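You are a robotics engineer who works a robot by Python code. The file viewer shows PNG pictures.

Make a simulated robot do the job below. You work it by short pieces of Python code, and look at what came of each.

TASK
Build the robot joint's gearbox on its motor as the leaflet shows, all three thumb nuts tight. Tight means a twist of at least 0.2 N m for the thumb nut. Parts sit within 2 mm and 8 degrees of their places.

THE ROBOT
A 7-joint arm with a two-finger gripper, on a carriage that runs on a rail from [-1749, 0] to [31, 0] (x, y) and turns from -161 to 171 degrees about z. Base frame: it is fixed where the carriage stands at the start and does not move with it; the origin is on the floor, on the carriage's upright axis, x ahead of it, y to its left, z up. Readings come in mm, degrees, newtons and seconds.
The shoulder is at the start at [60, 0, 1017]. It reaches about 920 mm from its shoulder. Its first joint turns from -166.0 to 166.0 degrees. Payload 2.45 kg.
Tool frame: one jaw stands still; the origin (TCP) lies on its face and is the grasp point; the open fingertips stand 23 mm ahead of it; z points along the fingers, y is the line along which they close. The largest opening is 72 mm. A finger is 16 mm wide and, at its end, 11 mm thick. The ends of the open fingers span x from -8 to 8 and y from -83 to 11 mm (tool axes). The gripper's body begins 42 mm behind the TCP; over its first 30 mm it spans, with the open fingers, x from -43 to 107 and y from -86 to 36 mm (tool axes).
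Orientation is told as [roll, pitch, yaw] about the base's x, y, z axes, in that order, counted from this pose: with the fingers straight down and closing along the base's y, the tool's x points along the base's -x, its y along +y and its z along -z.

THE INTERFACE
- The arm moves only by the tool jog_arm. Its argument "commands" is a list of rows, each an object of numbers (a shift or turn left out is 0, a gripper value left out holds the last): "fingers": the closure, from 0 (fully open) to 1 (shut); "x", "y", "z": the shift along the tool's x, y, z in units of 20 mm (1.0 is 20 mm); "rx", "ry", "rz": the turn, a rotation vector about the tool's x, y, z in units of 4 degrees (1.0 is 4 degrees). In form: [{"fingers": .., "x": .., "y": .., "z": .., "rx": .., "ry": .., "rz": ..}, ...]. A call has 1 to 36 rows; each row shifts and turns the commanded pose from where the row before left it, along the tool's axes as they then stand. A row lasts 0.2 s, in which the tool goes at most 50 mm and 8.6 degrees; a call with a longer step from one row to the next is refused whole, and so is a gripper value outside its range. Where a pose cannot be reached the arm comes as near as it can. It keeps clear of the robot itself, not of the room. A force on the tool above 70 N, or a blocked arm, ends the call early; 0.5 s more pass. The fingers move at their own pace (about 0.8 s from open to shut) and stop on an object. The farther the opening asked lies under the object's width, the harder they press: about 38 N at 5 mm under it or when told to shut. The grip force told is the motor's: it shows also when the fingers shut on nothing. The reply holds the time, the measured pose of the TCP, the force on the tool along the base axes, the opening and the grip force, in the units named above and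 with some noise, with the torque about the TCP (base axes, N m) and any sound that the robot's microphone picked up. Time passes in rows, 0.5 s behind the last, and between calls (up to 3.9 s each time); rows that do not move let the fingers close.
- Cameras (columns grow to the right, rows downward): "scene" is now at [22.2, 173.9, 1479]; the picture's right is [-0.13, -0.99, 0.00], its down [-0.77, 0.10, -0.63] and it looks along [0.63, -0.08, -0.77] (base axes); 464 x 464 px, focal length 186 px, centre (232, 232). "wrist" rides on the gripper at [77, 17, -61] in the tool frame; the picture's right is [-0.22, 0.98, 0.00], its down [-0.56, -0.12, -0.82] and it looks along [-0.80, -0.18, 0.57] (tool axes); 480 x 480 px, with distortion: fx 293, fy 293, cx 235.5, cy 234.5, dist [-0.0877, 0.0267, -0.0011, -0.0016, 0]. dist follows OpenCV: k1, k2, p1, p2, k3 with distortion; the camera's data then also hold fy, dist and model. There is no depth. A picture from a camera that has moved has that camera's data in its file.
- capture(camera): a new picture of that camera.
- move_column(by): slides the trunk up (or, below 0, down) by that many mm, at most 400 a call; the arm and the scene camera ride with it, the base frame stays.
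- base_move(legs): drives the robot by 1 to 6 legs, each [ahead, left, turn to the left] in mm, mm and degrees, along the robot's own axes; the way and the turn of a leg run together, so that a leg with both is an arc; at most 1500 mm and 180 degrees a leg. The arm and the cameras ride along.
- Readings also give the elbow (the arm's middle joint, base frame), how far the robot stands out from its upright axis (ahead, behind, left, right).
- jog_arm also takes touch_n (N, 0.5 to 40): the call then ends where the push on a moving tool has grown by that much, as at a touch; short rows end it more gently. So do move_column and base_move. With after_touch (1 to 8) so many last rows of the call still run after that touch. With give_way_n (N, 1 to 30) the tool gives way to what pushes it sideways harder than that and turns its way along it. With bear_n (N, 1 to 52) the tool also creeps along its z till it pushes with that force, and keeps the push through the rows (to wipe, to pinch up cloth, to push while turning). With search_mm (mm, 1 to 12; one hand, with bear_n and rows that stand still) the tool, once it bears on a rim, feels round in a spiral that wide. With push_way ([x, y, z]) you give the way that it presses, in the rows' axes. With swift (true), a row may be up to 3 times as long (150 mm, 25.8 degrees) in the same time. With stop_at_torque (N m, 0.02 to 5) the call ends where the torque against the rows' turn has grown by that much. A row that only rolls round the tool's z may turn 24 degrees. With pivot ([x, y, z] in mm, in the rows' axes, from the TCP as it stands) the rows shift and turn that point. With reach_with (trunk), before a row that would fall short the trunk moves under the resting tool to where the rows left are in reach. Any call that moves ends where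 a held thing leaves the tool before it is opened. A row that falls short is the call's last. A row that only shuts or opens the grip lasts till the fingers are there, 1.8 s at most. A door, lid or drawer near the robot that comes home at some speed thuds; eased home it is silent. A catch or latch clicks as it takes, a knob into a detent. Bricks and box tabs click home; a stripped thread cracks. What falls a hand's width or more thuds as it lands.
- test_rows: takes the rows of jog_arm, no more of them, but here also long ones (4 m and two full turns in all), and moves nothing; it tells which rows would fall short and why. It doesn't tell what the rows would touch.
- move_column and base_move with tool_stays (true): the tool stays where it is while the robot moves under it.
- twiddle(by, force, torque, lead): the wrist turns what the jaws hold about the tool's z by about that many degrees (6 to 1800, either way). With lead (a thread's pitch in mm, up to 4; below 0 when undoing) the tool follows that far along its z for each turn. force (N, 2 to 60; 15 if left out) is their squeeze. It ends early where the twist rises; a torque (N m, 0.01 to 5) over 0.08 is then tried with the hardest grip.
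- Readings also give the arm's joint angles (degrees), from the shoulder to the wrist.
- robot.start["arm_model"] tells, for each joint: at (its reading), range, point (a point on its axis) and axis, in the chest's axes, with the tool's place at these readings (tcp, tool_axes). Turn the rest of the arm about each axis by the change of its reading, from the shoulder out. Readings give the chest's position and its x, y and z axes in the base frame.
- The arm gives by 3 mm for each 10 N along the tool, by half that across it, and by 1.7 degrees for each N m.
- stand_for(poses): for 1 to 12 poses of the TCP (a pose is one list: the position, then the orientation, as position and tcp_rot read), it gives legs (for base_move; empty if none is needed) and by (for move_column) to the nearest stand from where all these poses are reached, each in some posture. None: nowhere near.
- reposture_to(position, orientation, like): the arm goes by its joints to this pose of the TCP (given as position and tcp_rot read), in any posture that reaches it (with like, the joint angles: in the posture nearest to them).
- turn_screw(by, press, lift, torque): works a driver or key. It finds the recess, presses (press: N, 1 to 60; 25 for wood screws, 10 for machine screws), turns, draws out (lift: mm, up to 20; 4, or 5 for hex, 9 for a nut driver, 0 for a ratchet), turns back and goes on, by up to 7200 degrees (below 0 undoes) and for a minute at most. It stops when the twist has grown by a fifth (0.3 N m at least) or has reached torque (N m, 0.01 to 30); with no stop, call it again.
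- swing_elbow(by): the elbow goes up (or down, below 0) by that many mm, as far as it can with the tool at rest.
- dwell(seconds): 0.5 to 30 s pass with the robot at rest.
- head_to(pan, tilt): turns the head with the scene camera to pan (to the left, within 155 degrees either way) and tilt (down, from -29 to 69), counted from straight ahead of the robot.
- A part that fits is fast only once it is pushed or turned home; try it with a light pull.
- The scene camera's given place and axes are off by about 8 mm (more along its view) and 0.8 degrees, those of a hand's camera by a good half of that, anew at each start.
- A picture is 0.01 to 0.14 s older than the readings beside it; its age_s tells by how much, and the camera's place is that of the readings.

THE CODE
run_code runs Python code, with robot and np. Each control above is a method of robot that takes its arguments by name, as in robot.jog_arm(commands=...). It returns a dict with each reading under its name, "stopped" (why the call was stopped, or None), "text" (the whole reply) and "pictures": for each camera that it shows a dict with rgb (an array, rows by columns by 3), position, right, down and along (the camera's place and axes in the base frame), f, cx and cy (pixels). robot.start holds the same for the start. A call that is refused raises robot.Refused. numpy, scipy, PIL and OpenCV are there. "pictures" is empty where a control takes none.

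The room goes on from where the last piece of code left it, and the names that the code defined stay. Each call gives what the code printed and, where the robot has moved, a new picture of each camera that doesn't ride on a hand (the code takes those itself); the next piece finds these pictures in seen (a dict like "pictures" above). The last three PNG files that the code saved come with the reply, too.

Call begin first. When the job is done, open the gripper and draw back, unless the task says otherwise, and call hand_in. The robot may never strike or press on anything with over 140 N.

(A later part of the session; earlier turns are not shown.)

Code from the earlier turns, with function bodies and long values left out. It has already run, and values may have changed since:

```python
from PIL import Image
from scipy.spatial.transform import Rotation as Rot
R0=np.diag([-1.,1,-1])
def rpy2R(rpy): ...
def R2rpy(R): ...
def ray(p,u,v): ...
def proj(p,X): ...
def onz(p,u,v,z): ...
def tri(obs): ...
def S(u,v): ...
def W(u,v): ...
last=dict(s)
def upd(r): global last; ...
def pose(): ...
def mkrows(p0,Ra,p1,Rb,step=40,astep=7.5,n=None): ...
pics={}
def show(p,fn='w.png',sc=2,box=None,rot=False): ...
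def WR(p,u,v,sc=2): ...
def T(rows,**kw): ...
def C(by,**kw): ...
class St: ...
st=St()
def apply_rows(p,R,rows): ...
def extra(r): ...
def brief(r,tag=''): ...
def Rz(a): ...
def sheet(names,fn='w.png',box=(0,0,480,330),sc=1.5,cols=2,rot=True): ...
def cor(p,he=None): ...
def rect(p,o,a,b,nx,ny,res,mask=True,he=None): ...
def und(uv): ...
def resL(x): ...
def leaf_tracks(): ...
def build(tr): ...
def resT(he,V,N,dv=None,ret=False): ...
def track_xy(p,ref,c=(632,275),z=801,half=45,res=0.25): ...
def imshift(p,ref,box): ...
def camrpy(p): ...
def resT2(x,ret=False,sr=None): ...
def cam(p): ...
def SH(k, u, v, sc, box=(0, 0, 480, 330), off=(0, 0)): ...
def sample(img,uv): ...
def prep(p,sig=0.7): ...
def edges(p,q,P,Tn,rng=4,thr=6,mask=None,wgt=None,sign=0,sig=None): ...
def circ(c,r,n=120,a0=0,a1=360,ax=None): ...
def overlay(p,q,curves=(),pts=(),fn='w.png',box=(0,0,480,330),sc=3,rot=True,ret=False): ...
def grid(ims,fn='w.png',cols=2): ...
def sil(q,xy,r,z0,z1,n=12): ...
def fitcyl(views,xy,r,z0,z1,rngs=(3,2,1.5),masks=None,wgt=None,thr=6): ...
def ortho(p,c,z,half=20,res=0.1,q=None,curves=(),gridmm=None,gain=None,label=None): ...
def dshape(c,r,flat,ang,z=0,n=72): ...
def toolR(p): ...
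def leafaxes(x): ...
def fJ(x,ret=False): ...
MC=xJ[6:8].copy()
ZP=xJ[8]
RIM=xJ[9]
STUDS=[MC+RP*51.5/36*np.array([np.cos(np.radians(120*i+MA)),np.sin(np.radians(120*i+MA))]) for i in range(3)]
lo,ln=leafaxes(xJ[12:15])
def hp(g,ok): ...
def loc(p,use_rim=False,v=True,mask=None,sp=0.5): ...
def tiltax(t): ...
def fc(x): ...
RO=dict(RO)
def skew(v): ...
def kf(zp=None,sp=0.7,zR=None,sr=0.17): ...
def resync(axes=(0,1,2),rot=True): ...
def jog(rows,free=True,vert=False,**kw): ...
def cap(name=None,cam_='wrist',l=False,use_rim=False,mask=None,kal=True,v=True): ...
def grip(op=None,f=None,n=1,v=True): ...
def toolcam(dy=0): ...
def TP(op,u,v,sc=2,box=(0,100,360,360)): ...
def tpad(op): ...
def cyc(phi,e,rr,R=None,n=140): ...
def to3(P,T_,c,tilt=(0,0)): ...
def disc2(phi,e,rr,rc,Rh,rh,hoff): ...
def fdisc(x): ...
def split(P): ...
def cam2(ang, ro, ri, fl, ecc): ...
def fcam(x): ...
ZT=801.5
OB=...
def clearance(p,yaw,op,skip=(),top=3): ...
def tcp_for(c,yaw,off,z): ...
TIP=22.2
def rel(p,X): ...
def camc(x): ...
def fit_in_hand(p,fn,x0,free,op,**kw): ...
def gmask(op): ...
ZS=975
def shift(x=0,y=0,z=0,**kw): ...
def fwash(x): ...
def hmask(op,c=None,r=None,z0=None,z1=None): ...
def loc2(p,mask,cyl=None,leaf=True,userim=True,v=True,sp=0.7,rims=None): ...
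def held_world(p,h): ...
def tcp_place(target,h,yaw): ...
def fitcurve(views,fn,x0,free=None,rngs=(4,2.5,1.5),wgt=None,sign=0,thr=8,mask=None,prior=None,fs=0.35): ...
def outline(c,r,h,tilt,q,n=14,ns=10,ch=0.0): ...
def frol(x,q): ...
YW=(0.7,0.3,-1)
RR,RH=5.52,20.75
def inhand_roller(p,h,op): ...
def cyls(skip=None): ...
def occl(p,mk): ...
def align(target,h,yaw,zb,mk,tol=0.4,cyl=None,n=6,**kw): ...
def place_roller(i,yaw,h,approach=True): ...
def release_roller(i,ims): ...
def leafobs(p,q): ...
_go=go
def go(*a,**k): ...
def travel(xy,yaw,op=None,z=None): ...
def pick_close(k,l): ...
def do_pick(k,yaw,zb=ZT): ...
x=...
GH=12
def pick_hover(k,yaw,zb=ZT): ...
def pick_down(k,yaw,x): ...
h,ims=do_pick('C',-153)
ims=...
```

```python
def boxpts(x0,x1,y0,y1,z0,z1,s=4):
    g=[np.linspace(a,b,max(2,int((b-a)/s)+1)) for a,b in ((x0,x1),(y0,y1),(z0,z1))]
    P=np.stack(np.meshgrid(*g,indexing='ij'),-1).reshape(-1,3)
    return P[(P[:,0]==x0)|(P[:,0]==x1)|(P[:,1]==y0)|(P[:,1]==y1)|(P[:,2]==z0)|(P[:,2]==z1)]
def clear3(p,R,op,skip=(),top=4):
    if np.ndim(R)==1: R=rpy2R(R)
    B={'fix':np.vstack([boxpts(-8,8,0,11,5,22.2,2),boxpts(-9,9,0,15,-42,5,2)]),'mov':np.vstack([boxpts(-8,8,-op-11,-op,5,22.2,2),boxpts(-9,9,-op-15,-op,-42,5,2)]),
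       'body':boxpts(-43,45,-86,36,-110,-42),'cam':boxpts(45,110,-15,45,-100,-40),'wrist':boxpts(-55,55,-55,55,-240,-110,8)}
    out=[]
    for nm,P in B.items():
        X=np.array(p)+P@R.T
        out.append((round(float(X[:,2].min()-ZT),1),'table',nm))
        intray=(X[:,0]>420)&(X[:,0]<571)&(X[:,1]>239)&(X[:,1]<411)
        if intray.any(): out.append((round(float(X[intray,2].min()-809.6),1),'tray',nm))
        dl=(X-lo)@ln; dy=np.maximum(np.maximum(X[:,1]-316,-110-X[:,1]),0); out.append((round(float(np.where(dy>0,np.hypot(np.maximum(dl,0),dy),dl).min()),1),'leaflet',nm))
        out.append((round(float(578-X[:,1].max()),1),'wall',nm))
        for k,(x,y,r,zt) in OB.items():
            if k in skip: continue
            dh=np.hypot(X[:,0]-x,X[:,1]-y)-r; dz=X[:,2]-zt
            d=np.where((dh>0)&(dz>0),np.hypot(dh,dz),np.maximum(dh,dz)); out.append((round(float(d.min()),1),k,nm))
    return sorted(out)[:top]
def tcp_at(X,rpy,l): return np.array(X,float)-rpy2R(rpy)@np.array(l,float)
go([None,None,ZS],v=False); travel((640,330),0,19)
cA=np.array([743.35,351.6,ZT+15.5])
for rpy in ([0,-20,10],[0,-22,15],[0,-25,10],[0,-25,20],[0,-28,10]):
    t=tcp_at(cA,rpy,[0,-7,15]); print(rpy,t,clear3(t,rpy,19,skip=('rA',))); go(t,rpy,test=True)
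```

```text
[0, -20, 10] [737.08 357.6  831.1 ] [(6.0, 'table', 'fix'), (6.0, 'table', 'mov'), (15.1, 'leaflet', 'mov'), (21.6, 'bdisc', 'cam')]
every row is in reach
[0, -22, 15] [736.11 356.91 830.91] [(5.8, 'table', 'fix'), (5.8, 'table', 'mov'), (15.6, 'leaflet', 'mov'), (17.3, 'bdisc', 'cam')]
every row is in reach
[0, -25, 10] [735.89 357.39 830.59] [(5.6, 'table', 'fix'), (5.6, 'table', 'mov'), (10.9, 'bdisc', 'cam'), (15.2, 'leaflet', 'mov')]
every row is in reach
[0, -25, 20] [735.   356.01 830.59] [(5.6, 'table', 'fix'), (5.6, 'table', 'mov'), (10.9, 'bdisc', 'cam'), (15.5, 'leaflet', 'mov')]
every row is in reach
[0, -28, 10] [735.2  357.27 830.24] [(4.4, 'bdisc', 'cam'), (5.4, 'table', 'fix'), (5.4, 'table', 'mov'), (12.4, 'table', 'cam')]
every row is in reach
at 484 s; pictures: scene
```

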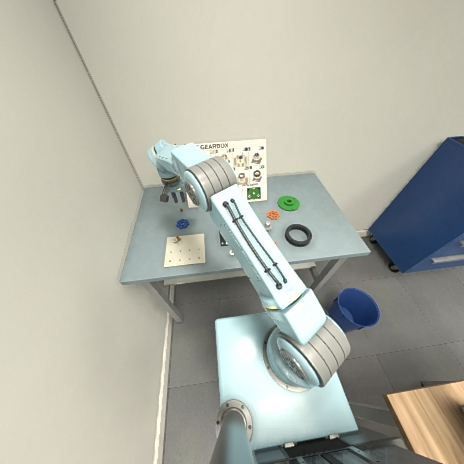

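```python
rpyA=[0,-22,10]; RA=rpy2R(rpyA)
t=tcp_at(cA,rpyA,[0,-7,15])
go(t+[-40,0,100],rpyA,v=False); go(t+[0,0,30],step=12); print(last['joint angles'])
p=cap(l=True); x=fitcurve([p],frol,[*cA[:2],ZT,0,0,RR,RH],free=[0,1],wgt=YW,thr=10,rngs=(7,4,2,1.5)); print(x); x=x[0]
ims=[overlay(p,cam(p),[frol(x,cam(p))[0]],box=(0,0,480,480),sc=1.5,ret=True)]
assert np.linalg.norm(x[:2]-cA[:2])<3
t=tcp_at([*x[:2],ZT+15.5],rpyA,[0,-7,15])
r=go(t+[0,0,16],step=4,touch_n=2.5,vert=True,settle=0); assert not r['stopped']
r=go(t,step=3,touch_n=2.5,vert=True,settle=3); assert not r['stopped']
p=cap(l=True); x=fitcurve([p],frol,x,free=[0,1],wgt=YW,thr=10,rngs=(7,4,2,1.5)); print(x,rel(p,[*x[0][:2],ZT+15.5])); x=x[0]
ims+=[overlay(p,cam(p),[frol(x,cam(p))[0]],box=(0,0,480,480),sc=1.5,ret=True)]; grid(ims)
```

```text
p [737.1, 357.8, 860.3] rot [-0.1, -21.9, 10.1] F [0.06, -0.08, 0.06] T [0.01, 0.01, -0.01] op 18.5 ff 0.0 
[-30.8, 68.3, -3.3, 46.9, -19.8, 51.7, 10.1]
loc n 9 0 tcp [736.08 357.76 860.27] d [-1.    0.19 -0.36] sd [0.23 0.15 0.06] res 0.48 rpy [ -0.06 -21.97   9.98]
(array([743.09, 351.99, 801.5 ,   0.  ,   0.  ,   5.52,  20.75]), 0.27, 40)
 p [737.8, 359.6, 848.2] rot [-0.1, -21.9, 10.0] F [-0.6, -0.2, 0.1] T [-0.01, 0.0, 0.0] op 18.5 ff 0.1 
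 p [737.8, 358.5, 833.0] rot [-0.1, -21.9, 10.0] F [-0.03, -0.25, 0.08] T [-0.01, 0.04, 0.01] op 18.5 ff 0.1 
loc n 0 0 tcp [736.34 358.23 831.4 ] d [0. 0. 0.] sd [0.5 0.5 0.5] res None rpy [ -0.12 -21.91  10.01]
(array([742.99, 351.88, 801.5 ,   0.  ,   0.  ,   5.52,  20.75]), 0.1, 26) [ 0.33 -7.37 15.41]
at 490 s; pictures: scene, w.png
```

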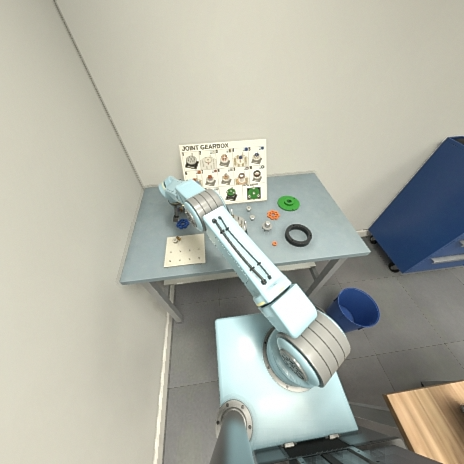

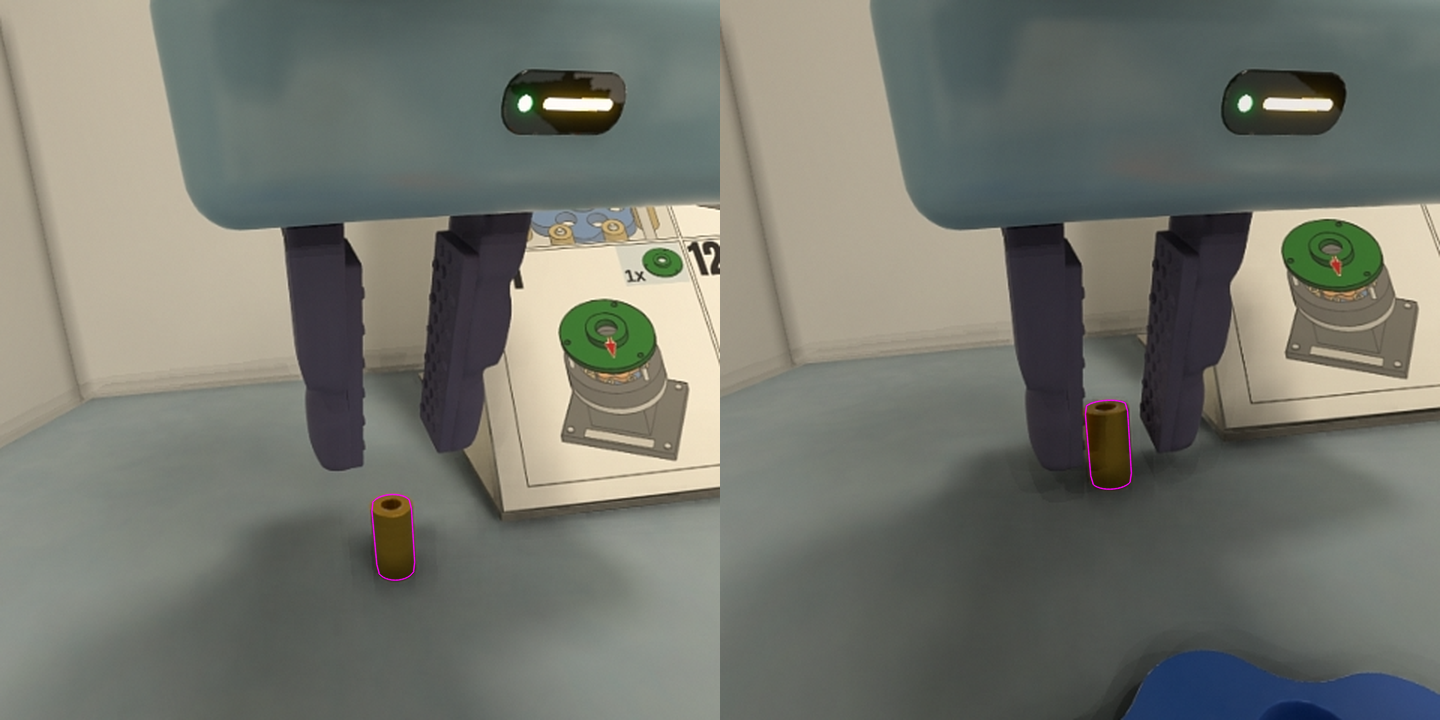

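```python
grip(0,n=2); go([None,None,865],step=8)
OB.pop('rA')
rpy2=[0,-22,-15]
t=tcp_at([660,260,ZT+15.5],rpy2,[0,-5.4,15.3]); print(t,clear3(t,rpy2,19))
go([t[0],t[1],870],rpy2,step=12,astep=4)
go(t+[0,0,6],step=8)
r=go(t-[0,0,4],step=1,touch_n=2,vert=True,settle=0)
p=cap(l=True); ims=[overlay(p,cam(p),[],box=(150,80,310,240),sc=3,ret=True)]
if r['stopped']:
    grip(17); shift(y=1.2,v=False); go([None,None,865],step=6,touch_n=3,vert=True)
    p=cap(l=True); x=fitcurve([p],frol,[660,260,ZT,0,0,RR,RH],free=[0,1],wgt=YW,thr=10,rngs=(7,4,2,1.5)); print(x); x=x[0]
    RO['rA']=x[:3]+[0,0,RH]; OB['rA']=(*x[:2],5.8,823)
    ims+=[overlay(p,cam(p),[frol(x,cam(p))[0]],box=(150,80,310,240),sc=3,ret=True)]
grid(ims)
```

```text
grip 1.000 p [737.8, 358.5, 832.9] rot [-0.1, -21.9, 10.0] F [-0.11, 0.05, 0.0] T [0.04, -0.01, 0.01] op 10.6 ff 38.6 
 p [735.9, 358.4, 865.3] rot [-0.1, -21.9, 10.0] F [-0.09, -0.04, 0.09] T [0.01, 0.04, 0.0] op 10.6 ff 38.0 
[655.86 266.7  831.19] [(6.1, 'table', 'fix'), (6.1, 'table', 'mov'), (13.7, 'rE', 'cam'), (17.5, 'tray', 'cam')]
 p [655.3, 266.3, 869.8] rot [0.3, -22.0, -14.7] F [-0.12, -0.36, 0.01] T [-0.02, -0.01, -0.02] op 10.6 ff 37.8 
 p [655.8, 265.9, 837.7] rot [0.3, -22.0, -14.7] F [0.18, -0.18, -0.53] T [-0.02, 0.0, 0.03] op 10.6 ff 38.1 
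 p [655.0, 266.6, 831.7] rot [0.1, -21.9, -14.6] F [-0.7, -0.1, 0.6] T [0.03, 0.0, 0.01] op 10.6 ff 37.4 stopped in row 10: the force on the tool changed by as much as was asked; the commanded pose now lies on the row's line, as far along as the tool got
loc n 43 0 tcp [655.23 265.96 831.21] d [-0.46 -0.7  -0.62] sd [0.06 0.04 0.03] res 0.34 rpy [  0.25 -21.95 -14.7 ]
grip 0.763 p [655.0, 266.6, 831.7] rot [0.2, -22.0, -14.8] F [-0.33, -0.26, 0.07] T [-0.01, 0.0, 0.04] op 17.4 ff 0.2 
 p [655.9, 267.0, 865.7] rot [0.3, -22.0, -14.6] F [-0.4, -0.41, 0.22] T [-0.01, 0.01, 0.01] op 17.4 ff 0.0 
loc n 65 0 tcp [656.11 267.23 864.93] d [ 0.35 -0.17 -0.35] sd [0.05 0.04 0.04] res 0.59 rpy [  0.19 -21.94 -14.7 ]
(array([658.88, 258.97, 801.5 ,   0.  ,   0.  ,   5.52,  20.75]), 0.23, 44)
at 503 s; pictures: scene, w.png
```

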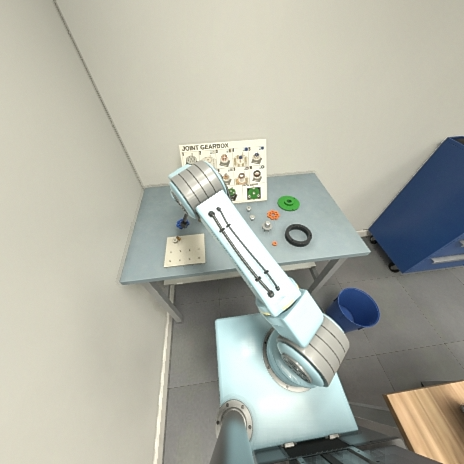

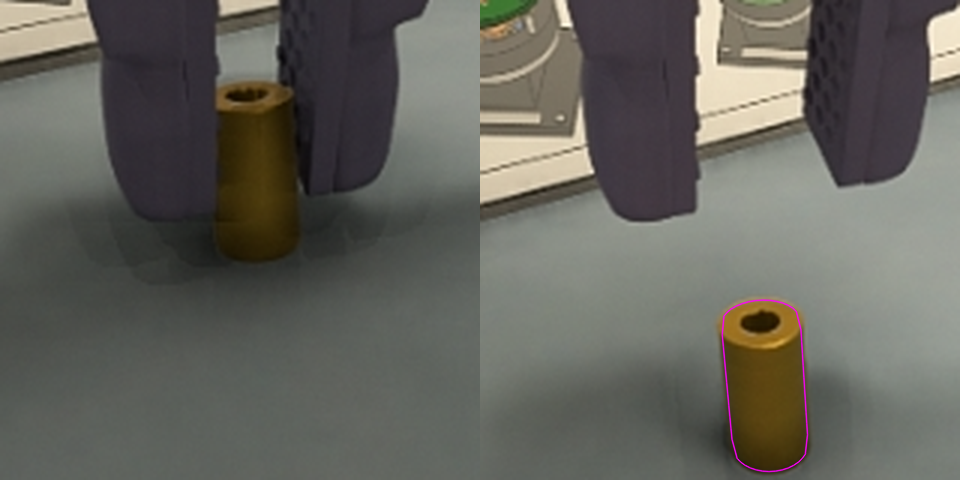

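```python
GH=10
go([None,None,900],v=False); go([None,None,930],[0,0,-10],v=False)
h,ims=do_pick('A',-10)
if h is not None:
    ok,im2=place_roller(7,45,h); ims+=im2; print(ok)
grid(ims,cols=3)
```

```text
clear [(32.6, 'bdisc', 'fix'), (34.3, 'bdisc', 'fix2'), (42.7, 'motor', 'body')]
loc n 13 0 tcp [659.27 266.07 857.3 ] d [-0.53 -0.18 -0.95] sd [0.13 0.14 0.08] res 0.26 rpy [-0.05 -0.04 -9.76]
fit (array([659.4 , 258.72, 801.5 ,   0.  ,   0.  ,   5.52,  20.75]), 0.21, 26)
loc n 5 0 tcp [659.94 265.41 833.28] d [-0.51  0.13 -0.39] sd [0.14 0.13 0.09] res 0.22 rpy [-0.15 -0.12 -9.79]
at grasp [659.07 258.76 801.5 ] (0.11, 18) [  0.21  -6.62 -31.8 ]
grip 1.000 p [659.7, 265.6, 833.2] rot [0.0, 0.0, -9.8] F [-0.04, 0.04, -0.14] T [0.01, -0.03, 0.02] op 10.2 ff 37.9 
in hand (array([ -0.11,  -5.11, -31.8 ,   0.01,  -0.  ,   5.52,  20.75]), 0.06, 24)
held (array([ -0.08,  -5.12, -31.8 ,   0.  ,   0.  ,   5.52,  20.75]), 0.1, 21)
clear [(10.7, 'pin0', 'fix2'), (11.1, 'pin0', 'fix'), (11.3, 'shaft', 'fix2')]
 p [566.6, 82.4, 985.3] rot [0.1, 0.1, 44.7] F [-0.37, -0.2, -0.06] T [-0.02, 0.04, 0.02] op 0.2 ff 28.8 stopped in row 14: the held thing left the tool; the commanded pose is now the measured one
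Traceback (most recent call last):
  File "code64", line 6, in <module>
    ok,im2=place_roller(7,45,h); ims+=im2; print(ok)
           ~~~~~~~~~~~~^^^^^^^^
  File "code51", line 15, in place_roller
    travel(tcp_place([*PINS[i],0],h,yaw),yaw,z=985)
    ~~~~~~^^^^^^^^^^^^^^^^^^^^^^^^^^^^^^^^^^^^^^^^^
  File "code57", line 14, in travel
    return go([xy[0],xy[1],z],[0,0,yaw],fingers=None if op is None else 1-op/71.8,v=False,**kw)
  File "code57", line 5, in go
    if r.get('stopped') and not ('as much as was asked' in r['text'] and 'touch_n' in k): raise RuntimeError('stopped: '+str(r['stopped']))
                                                                                          ^^^^^^^^^^^^^^^^^^^^^^^^^^^^^^^^^^^^^^^^^^^^^^^^^
RuntimeError: stopped: stopped in row 14: the held thing left the tool; the commanded pose is now the measured one
at 521 s; pictures: scene
```

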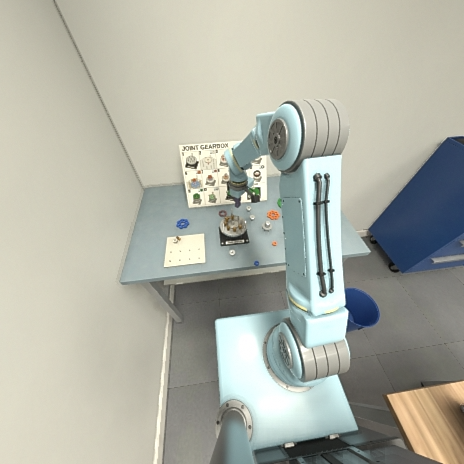

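```python
print(last['text'])
grip(60)
p=cap('lost2',l=True)
go([560,100,990],[0,25,0],v=False); p2=cap('lost3',l=True)
sheet(['lost2','lost3'],sc=2.5,cols=1,box=(0,0,480,300))
sc_=cap(cam_='scene'); Image.fromarray(seen['scene']['rgb']).crop((110,170,350,300)).resize((1440,780),Image.LANCZOS).save('s.png')
```

```text
t: 520.6
position: [566.6, 82.4, 985.3]
tcp_rot: [0.1, 0.1, 44.7]
wrist_force: [0.0, 0.4, 0.7]
mean force: [-0.37, -0.2, -0.06]
torque: [-0.02, 0.04, 0.02]
opening: 0.2
finger_force: 28.8
joint angles: [-3.2, 31.2, 8.7, 99.0, -21.5, 58.8, -46.2]
elbow: [299.3, 19.4, 1344.0]
joints allow a turn about the tool's z of: [340.0, -150.0]
trunk travel left (down, up): [-500.0, 90.0]
robot x, y, heading: [1.1, -0.5, -0.1]
stands out: [638.0, 1959.0, 227.0, 218.0]
chest position: [1.2, 0.0, 1017.5]
chest axes: [[1.0, 0.0, 0.0], [0.0, 1.0, 0.0], [0.0, 0.0, 1.0]]
head pan, tilt: [-7.4, 50.8]
stopped in row 14: the held thing left the tool; the commanded pose is now the measured one
grip 0.164 p [566.6, 82.4, 985.3] rot [0.1, 0.1, 44.7] F [0.26, -0.28, 0.11] T [-0.01, 0.05, 0.0] op 60.5 ff 0.0 
loc n 60 0 tcp [567.06  82.65 984.89] d [ 0.17 -0.44 -0.22] sd [0.11 0.03 0.07] res 0.2 rpy [ 0.08  0.04 44.7 ]
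loc n 40 0 tcp [559.61 100.07 990.28] d [-0.82 -0.3   0.31] sd [0.1  0.04 0.07] res 0.22 rpy [-0.14 24.81  0.21]
at 523 s; pictures: scene, w.png, s.png
```

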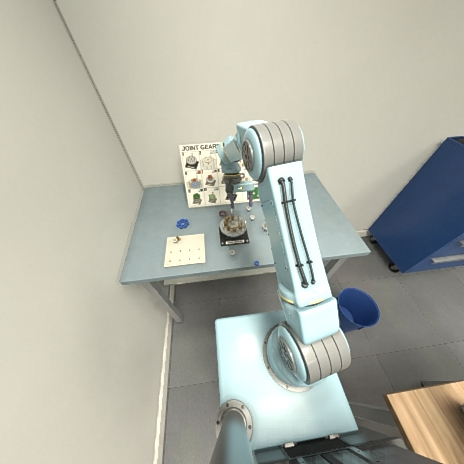

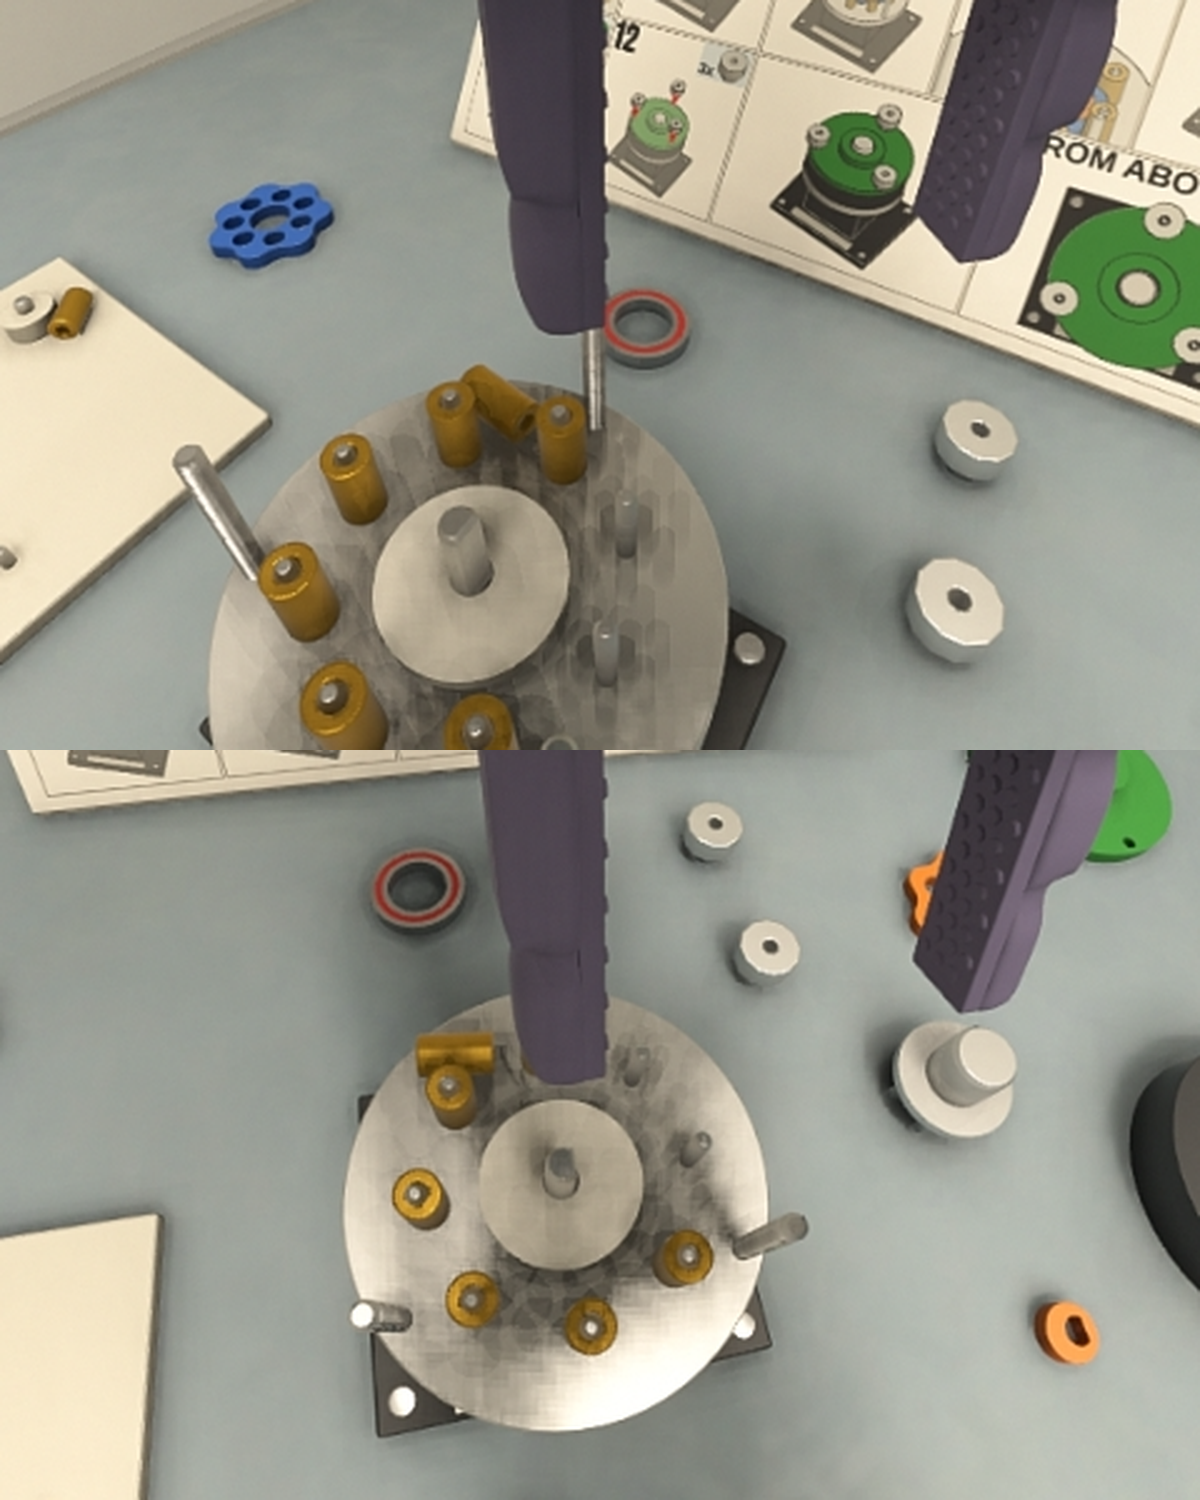

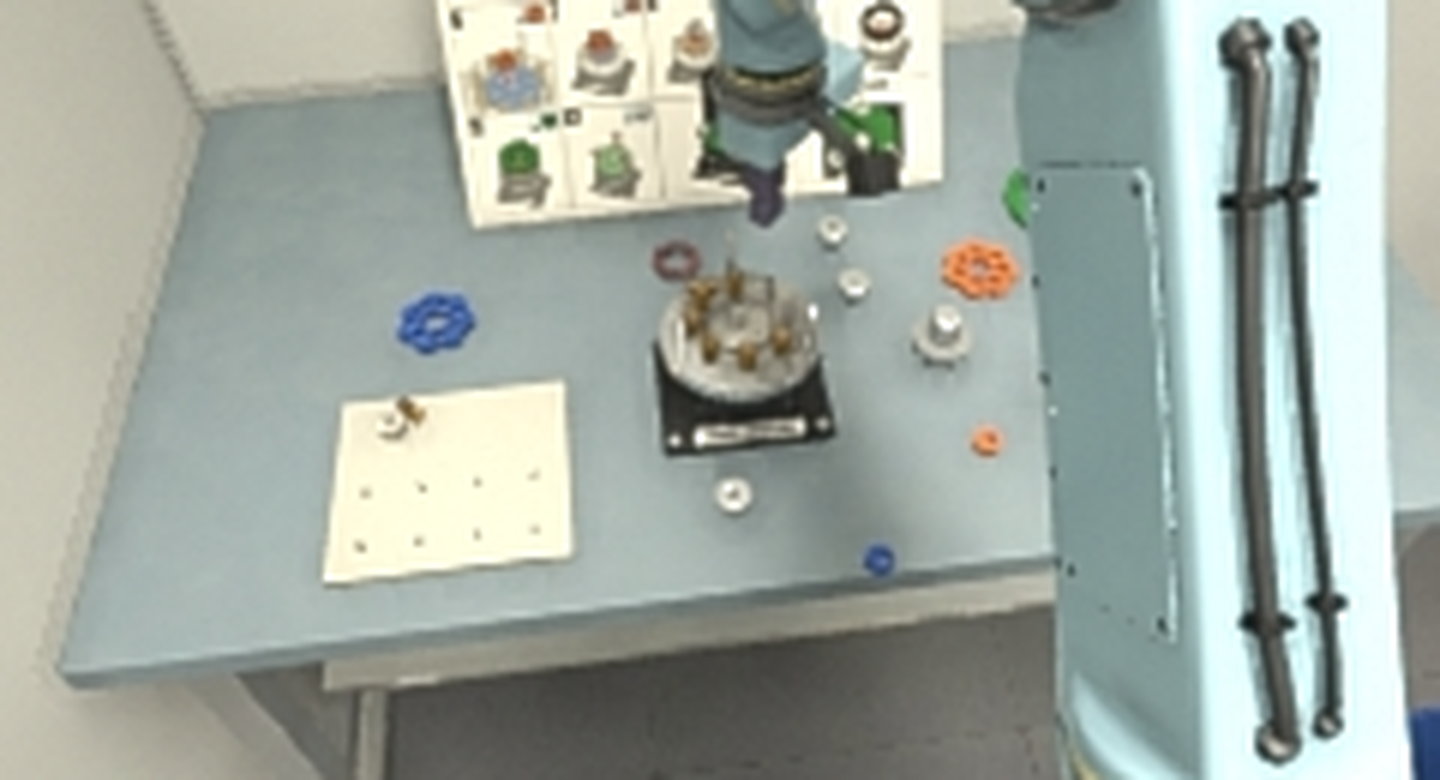

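```python
def capm(name,op):
    p=cap(name); loc2(p,occl(p,gmask(op)),cyl=cyls()); kf(zp=p['ttcp'],sp=0.4); return p
go([570,160,962],[0,10,-45],v=False); capm('la_1',60)
go([590,165,962],[0,10,-100],v=False); capm('la_2',60)
go([615,140,962],[0,10,-150],v=False); capm('la_3',60)
sheet(['la_1','la_2','la_3'],sc=2.2,box=(80,0,400,240))
```

```text
loc2 leaf 56 edges 165 tcp [570.58 160.59 962.11] sd [0.03 0.03 0.04] res 0.56 rpy [  0.1    9.99 -44.87]
loc2 leaf 0 edges 117 tcp [590.03 165.32 962.59] sd [0.1  0.09 0.17] res 0.27 rpy [  -0.11   10.03 -100.16]
loc2 leaf 0 edges 164 tcp [615.32 139.9  962.53] sd [0.07 0.05 0.12] res 0.18 rpy [  -0.13   10.11 -150.08]
at 530 s; pictures: scene, w.png
```

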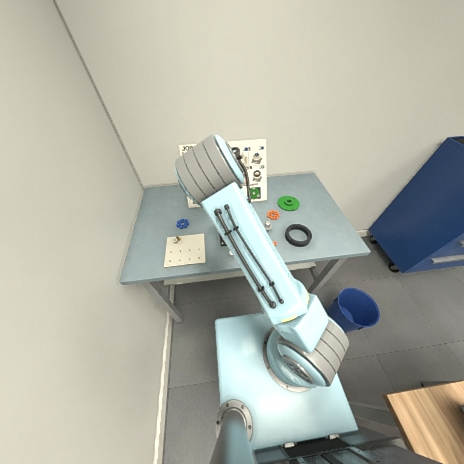

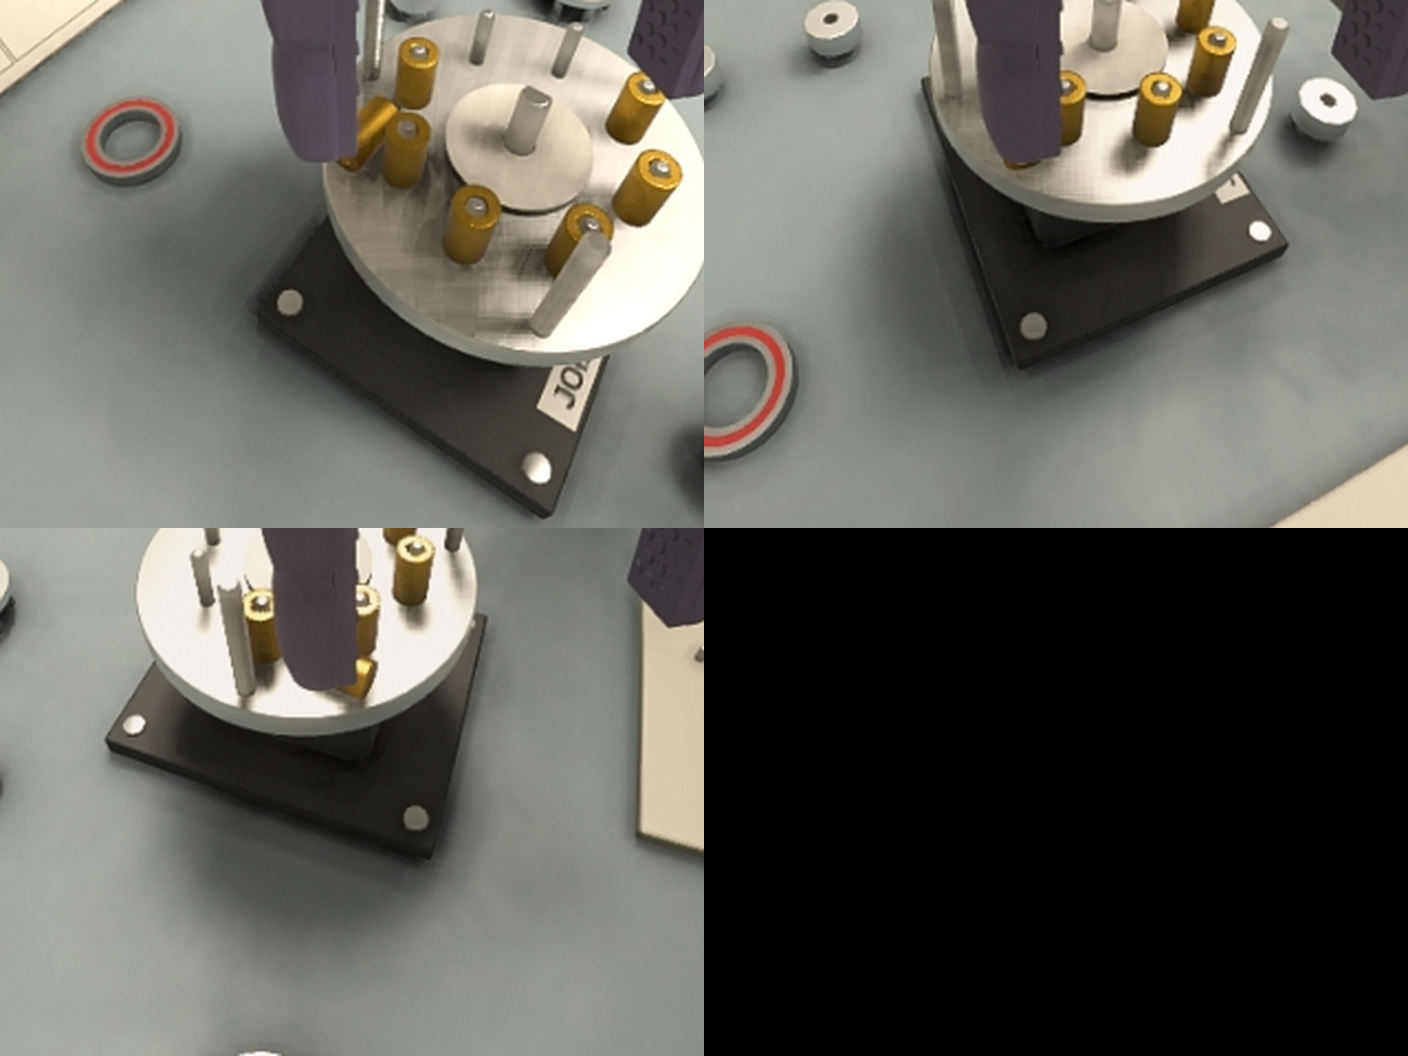

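```python
def viewpose(X,rpy,dist,uv=(175,140)):
    "TCP such that X appears at raw pixel uv at that distance"
    o,d=ray(toolcam(),*uv); return np.array(X,float)-rpy2R(rpy)@(o+d*dist)
XA=np.array([585,130,882.5])
for i,rpy in enumerate([[0,12,-150],[0,12,-95]]):
    t=viewpose(XA,rpy,150); print(t,clear3(t,rpy,60,top=2)); go(t,rpy,v=False); capm(f'la_{4+i}',60)
def flying(x,q):
    # centre x,y,z, axis angle, r, h
    c=np.array(x[:3]); a=np.radians(x[3]); ax=np.array([np.cos(a),np.sin(a),0]); r,h=x[4],x[5]
    d=c-q['position']; al=d@ax; d=d-ax*al; D=np.linalg.norm(d); d/=D; pp=np.cross(ax,d); a0=np.arccos(-r/D)
    Ps=[];Ts=[]; z=np.linspace(-h/2+1.5,h/2-1.5,12)
    for sg in (1,-1): Ps.append(c+z[:,None]*ax+r*(np.cos(a0)*d+sg*np.sin(a0)*pp)); Ts.append(np.tile(sg*ax,(12,1)))
    for sg in (1,-1):
        near=(al+sg*h/2)*sg<0   # end face is visible
        aa=np.linspace(-1.1,1.1,10)+(0 if near else np.pi)
        Ps.append(c+sg*h/2*ax+r*(np.cos(aa)[:,None]*d+np.sin(aa)[:,None]*pp)); Ts.append(-np.sin(aa)[:,None]*d+np.cos(aa)[:,None]*pp)
    return np.vstack(Ps),np.vstack(Ts)
x=fitcurve(['la_4','la_5','lost3','lost2'],flying,[585,130,882.5,95,5.6,20.7],free=[0,1,3],wgt=YW,thr=10,rngs=(7,4,2,1.5)); print(x); LA=x[0]
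ims=[]
for k in ['la_4','la_5','lost3','lost2']:
    q=cam(k); u=proj(q,XA)[0].astype(int); P=flying(LA,q)[0]
    ims.append(overlay(pics[k],q,[P[:12],P[12:24]],proj(q,P[24:]),box=(u[0]-60,u[1]-50,u[0]+60,u[1]+50),sc=5,ret=True))
grid(ims)
```

```text
[588.08  96.19 934.82] [(-0.2, 'stud0', 'fix'), (12.3, 'pin0', 'fix')]
loc2 leaf 0 edges 30 tcp [592.17 104.06 940.9 ] sd [0.21 0.3  0.33] res 1.86 rpy [  -0.11   14.71 -148.95]
[614.46 113.13 934.82] [(10.1, 'shaft', 'mov'), (13.9, 'stud0', 'fix')]
loc2 leaf 0 edges 166 tcp [613.92 111.3  934.81] sd [0.04 0.04 0.08] res 0.35 rpy [ -0.4   12.08 -95.12]
(array([584.87, 127.91, 882.5 ,  83.64,   5.6 ,  20.7 ]), 0.26, 104)
at 533 s; pictures: scene, w.png
```

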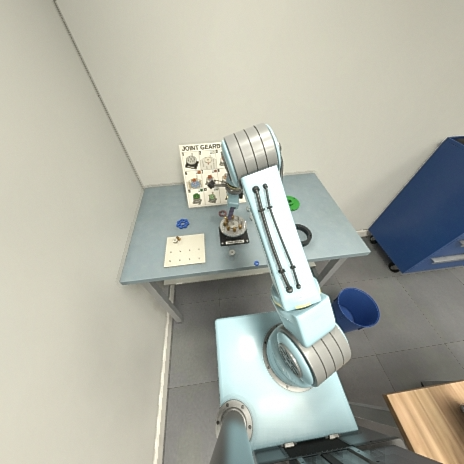

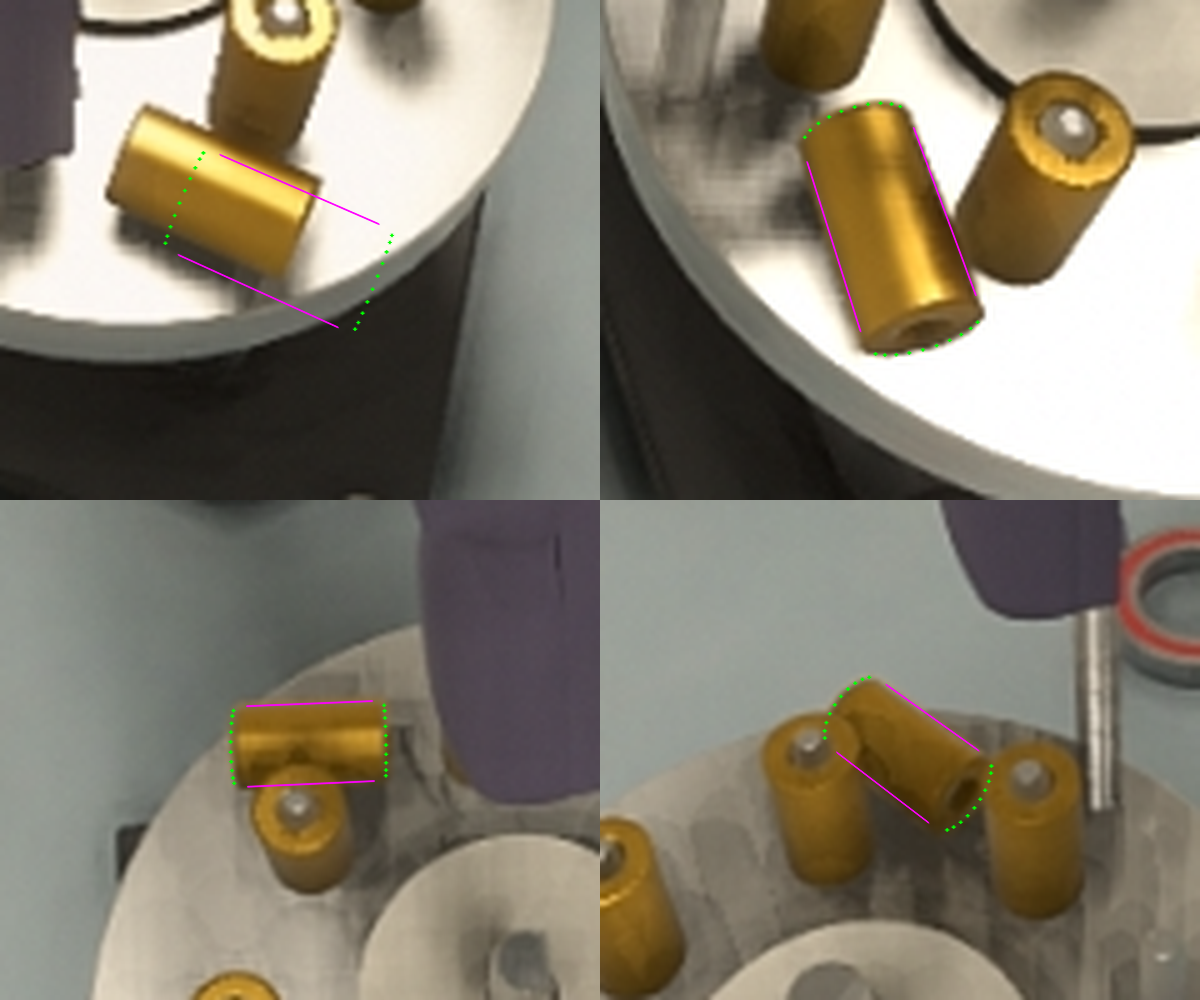

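```python
_BP={}
def bodypts(op):
    k=round(op)
    if k not in _BP:
        _BP[k]={'fix':np.vstack([boxpts(-8,8,0,11,5,22.2,2),boxpts(-9,9,0,15,-42,5,3)]),'mov':np.vstack([boxpts(-8,8,-k-11,-k,5,22.2,2),boxpts(-9,9,-k-15,-k,-42,5,3)]),
       'body':boxpts(-43,45,-86,36,-110,-42,5),'cam':boxpts(45,110,-15,45,-100,-40,5),'wrist':boxpts(-55,55,-55,55,-240,-110,12)}
    return _BP[k]
def clear3(p,R,op,skip=(),top=4):
    if np.ndim(R)==1: R=rpy2R(R)
    out=[]
    for nm,P in bodypts(op).items():
        X=np.array(p)+P@R.T; mn=X.min(0); mx=X.max(0)
        if 'table' not in skip or nm not in ('fix','mov'):
            out.append((round(float(mn[2]-ZT),1),'table',nm))
            if mn[2]<850:
                it=(X[:,0]>420)&(X[:,0]<571)&(X[:,1]>239)&(X[:,1]<411)
                if it.any(): out.append((round(float(X[it,2].min()-809.6),1),'tray',nm))
        dl=(X-lo)@ln; dy=np.maximum(np.maximum(X[:,1]-316,-110-X[:,1]),0); out.append((round(float(np.where(dy>0,np.hypot(np.maximum(dl,0),dy),dl).min()),1),'leaflet',nm))
        out.append((round(float(578-mx[1]),1),'wall',nm))
        for k,(x,y,r,zt) in OB.items():
            if k in skip or mn[2]-zt>30 or x<mn[0]-r-30 or x>mx[0]+r+30 or y<mn[1]-r-30 or y>mx[1]+r+30: continue
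            dh=np.hypot(X[:,0]-x,X[:,1]-y)-r; dz=X[:,2]-zt
            d=np.where((dh>0)&(dz>0),np.hypot(dh,dz),np.maximum(dh,dz)); out.append((round(float(d.min()),1),k,nm))
    return sorted(out)[:top]
st.skip=()
def go(p=None,rpy=None,margin=1.5,**k):
    if not k.get('test'):
        p1=st.p if p is None else np.array([st.p[i] if p[i] is None else p[i] for i in range(3)],float)
        Rb=st.R if rpy is None else (rpy2R(rpy) if np.ndim(rpy)==1 else rpy)
        rv=Rot.from_matrix(st.R.T@Rb).as_rotvec(); n=int(max(1,np.linalg.norm(p1-st.p)/6,np.linalg.norm(rv)*20))
        ops=[last['opening']]+([71.8*(1-k['fingers'])] if k.get('fingers') is not None else [])
        for i in range(1,n+1):
            for op in ops:
                c=clear3(st.p+(p1-st.p)*i/n,st.R@Rot.from_rotvec(rv*i/n).as_matrix(),op,skip=st.skip,top=1)[0]
                if c[0]<margin: raise RuntimeError(f'path too close {c} at {st.p+(p1-st.p)*i/n}')
    r=_go(p,rpy,**k)
    if r.get('stopped') and not ('as much as was asked' in r['text'] and 'touch_n' in k): raise RuntimeError('stopped: '+str(r['stopped']))
    return r
resync()
go([None,None,975])
go([590,120,975],[0,10,-60],v=False); p=capm('chk1',60)
p2=dict(p); loc2(p2,gmask(60),cyl=[],userim=False)
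for i in range(3): print(i,STUDS[i],fitcyl(['chk1','la_5','la_2','la_3'],STUDS[i],2.85,895,920,masks=gmask(60)))
x=fitcurve(['chk1','la_5'],flying,LA,free=[0,1,3],wgt=YW,thr=10,rngs=(4,2,1.5)); print(x)
overlay(p,cam(p),[circ([*MC,ZP],RIM)[0]]+[np.array([[*s_,ZP],[*s_,924]]) for s_ in STUDS],sc=2.5)
```

```text
p [613.8, 111.4, 974.5] rot [-0.5, 11.9, -95.2] F [-0.27, -0.16, 0.36] T [0.0, -0.02, -0.01] op 60.5 ff 0.1 
loc2 leaf 69 edges 178 tcp [588.64 121.72 974.22] sd [0.03 0.03 0.04] res 0.63 rpy [ -0.06   9.85 -60.29]
loc2 leaf 69 edges 0 tcp [589.03 121.35 973.9 ] sd [0.11 0.09 0.07] res 0.37 rpy [ -0.06   9.85 -60.29]
0 [597.2  104.68] (array([597.27, 104.6 ,   2.82]), np.float64(0.2023602913130867), 76)
1 [520.14 149.  ] (array([520.05, 149.1 ,   2.86]), np.float64(0.1230033090205835), 86)
2 [520.28  60.1 ] (array([520.09,  59.89,   2.83]), np.float64(0.07999388000345624), 89)
(array([584.8 , 128.08, 882.5 ,  84.29,   5.6 ,  20.7 ]), 0.26, 72)
at 535 s; pictures: scene, w.png
```

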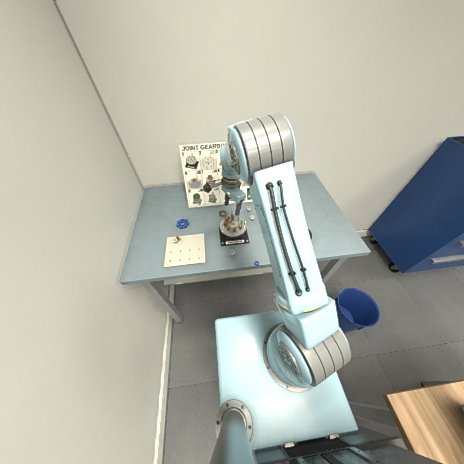

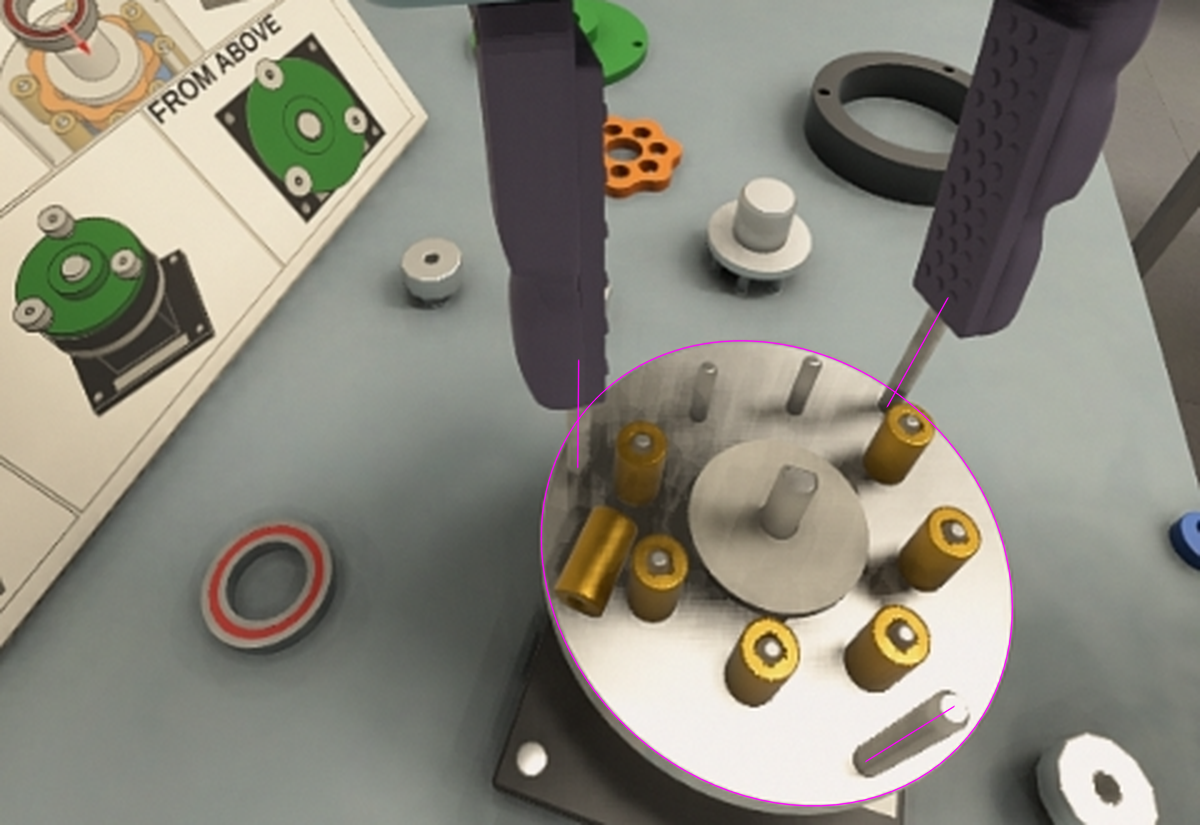

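```python
LA=np.array([584.83,128.0,882.5,84.0,5.6,20.7])
def un(a): a=np.radians(a); return np.array([np.cos(a),np.sin(a),0]),np.array([np.sin(a),-np.cos(a),0])
u,n=un(84)
grip(0,v=False)
t=LA[:3]+3.2*n+1.0*u; t[2]=910.7; print(t,clear3(t,[0,0,-186],0))
go([t[0],t[1],965],[0,0,-186],test=True)
go([t[0],t[1],965],[0,0,-186]); print(last['joint angles'])
go([t[0],t[1],930],step=8,touch_n=3,vert=True)
p=capm('dr1',0)
x=fitcurve([p],flying,LA,free=[0,1,3],wgt=YW,thr=10,rngs=(4,2,1.5)); print(x, rel(p,x[0][:3]))
show(p,'w.png',rot=True,box=(100,20,380,260),sc=4)
```

```text
[588.12 128.66 910.7 ] [(2.8, 'pin1', 'fix'), (2.8, 'pin1', 'mov'), (5.3, 'stud0', 'fix'), (6.6, 'pin0', 'fix')]
every row is in reach
 p [589.7, 128.7, 964.4] rot [0.1, 0.0, 173.9] F [-0.12, 0.3, -0.12] T [0.0, 0.01, -0.02] op 0.0 ff 29.7 
[-46.8, 47.7, -54.6, 93.5, 22.7, 72.8, 145.5]
 p [588.8, 128.9, 930.8] rot [0.1, 0.0, 174.0] F [0.03, 0.44, -0.5] T [0.01, -0.02, -0.02] op 0.0 ff 30.2 
loc2 leaf 0 edges 141 tcp [588.83 128.19 930.35] sd [0.07 0.04 0.1 ] res 0.36 rpy [  0.     0.16 173.97]
(array([584.91, 128.15, 882.5 ,  82.6 ,   5.6 ,  20.7 ]), 0.32, 43) [-4.03  0.45 47.84]
at 542 s; pictures: scene, w.png
```

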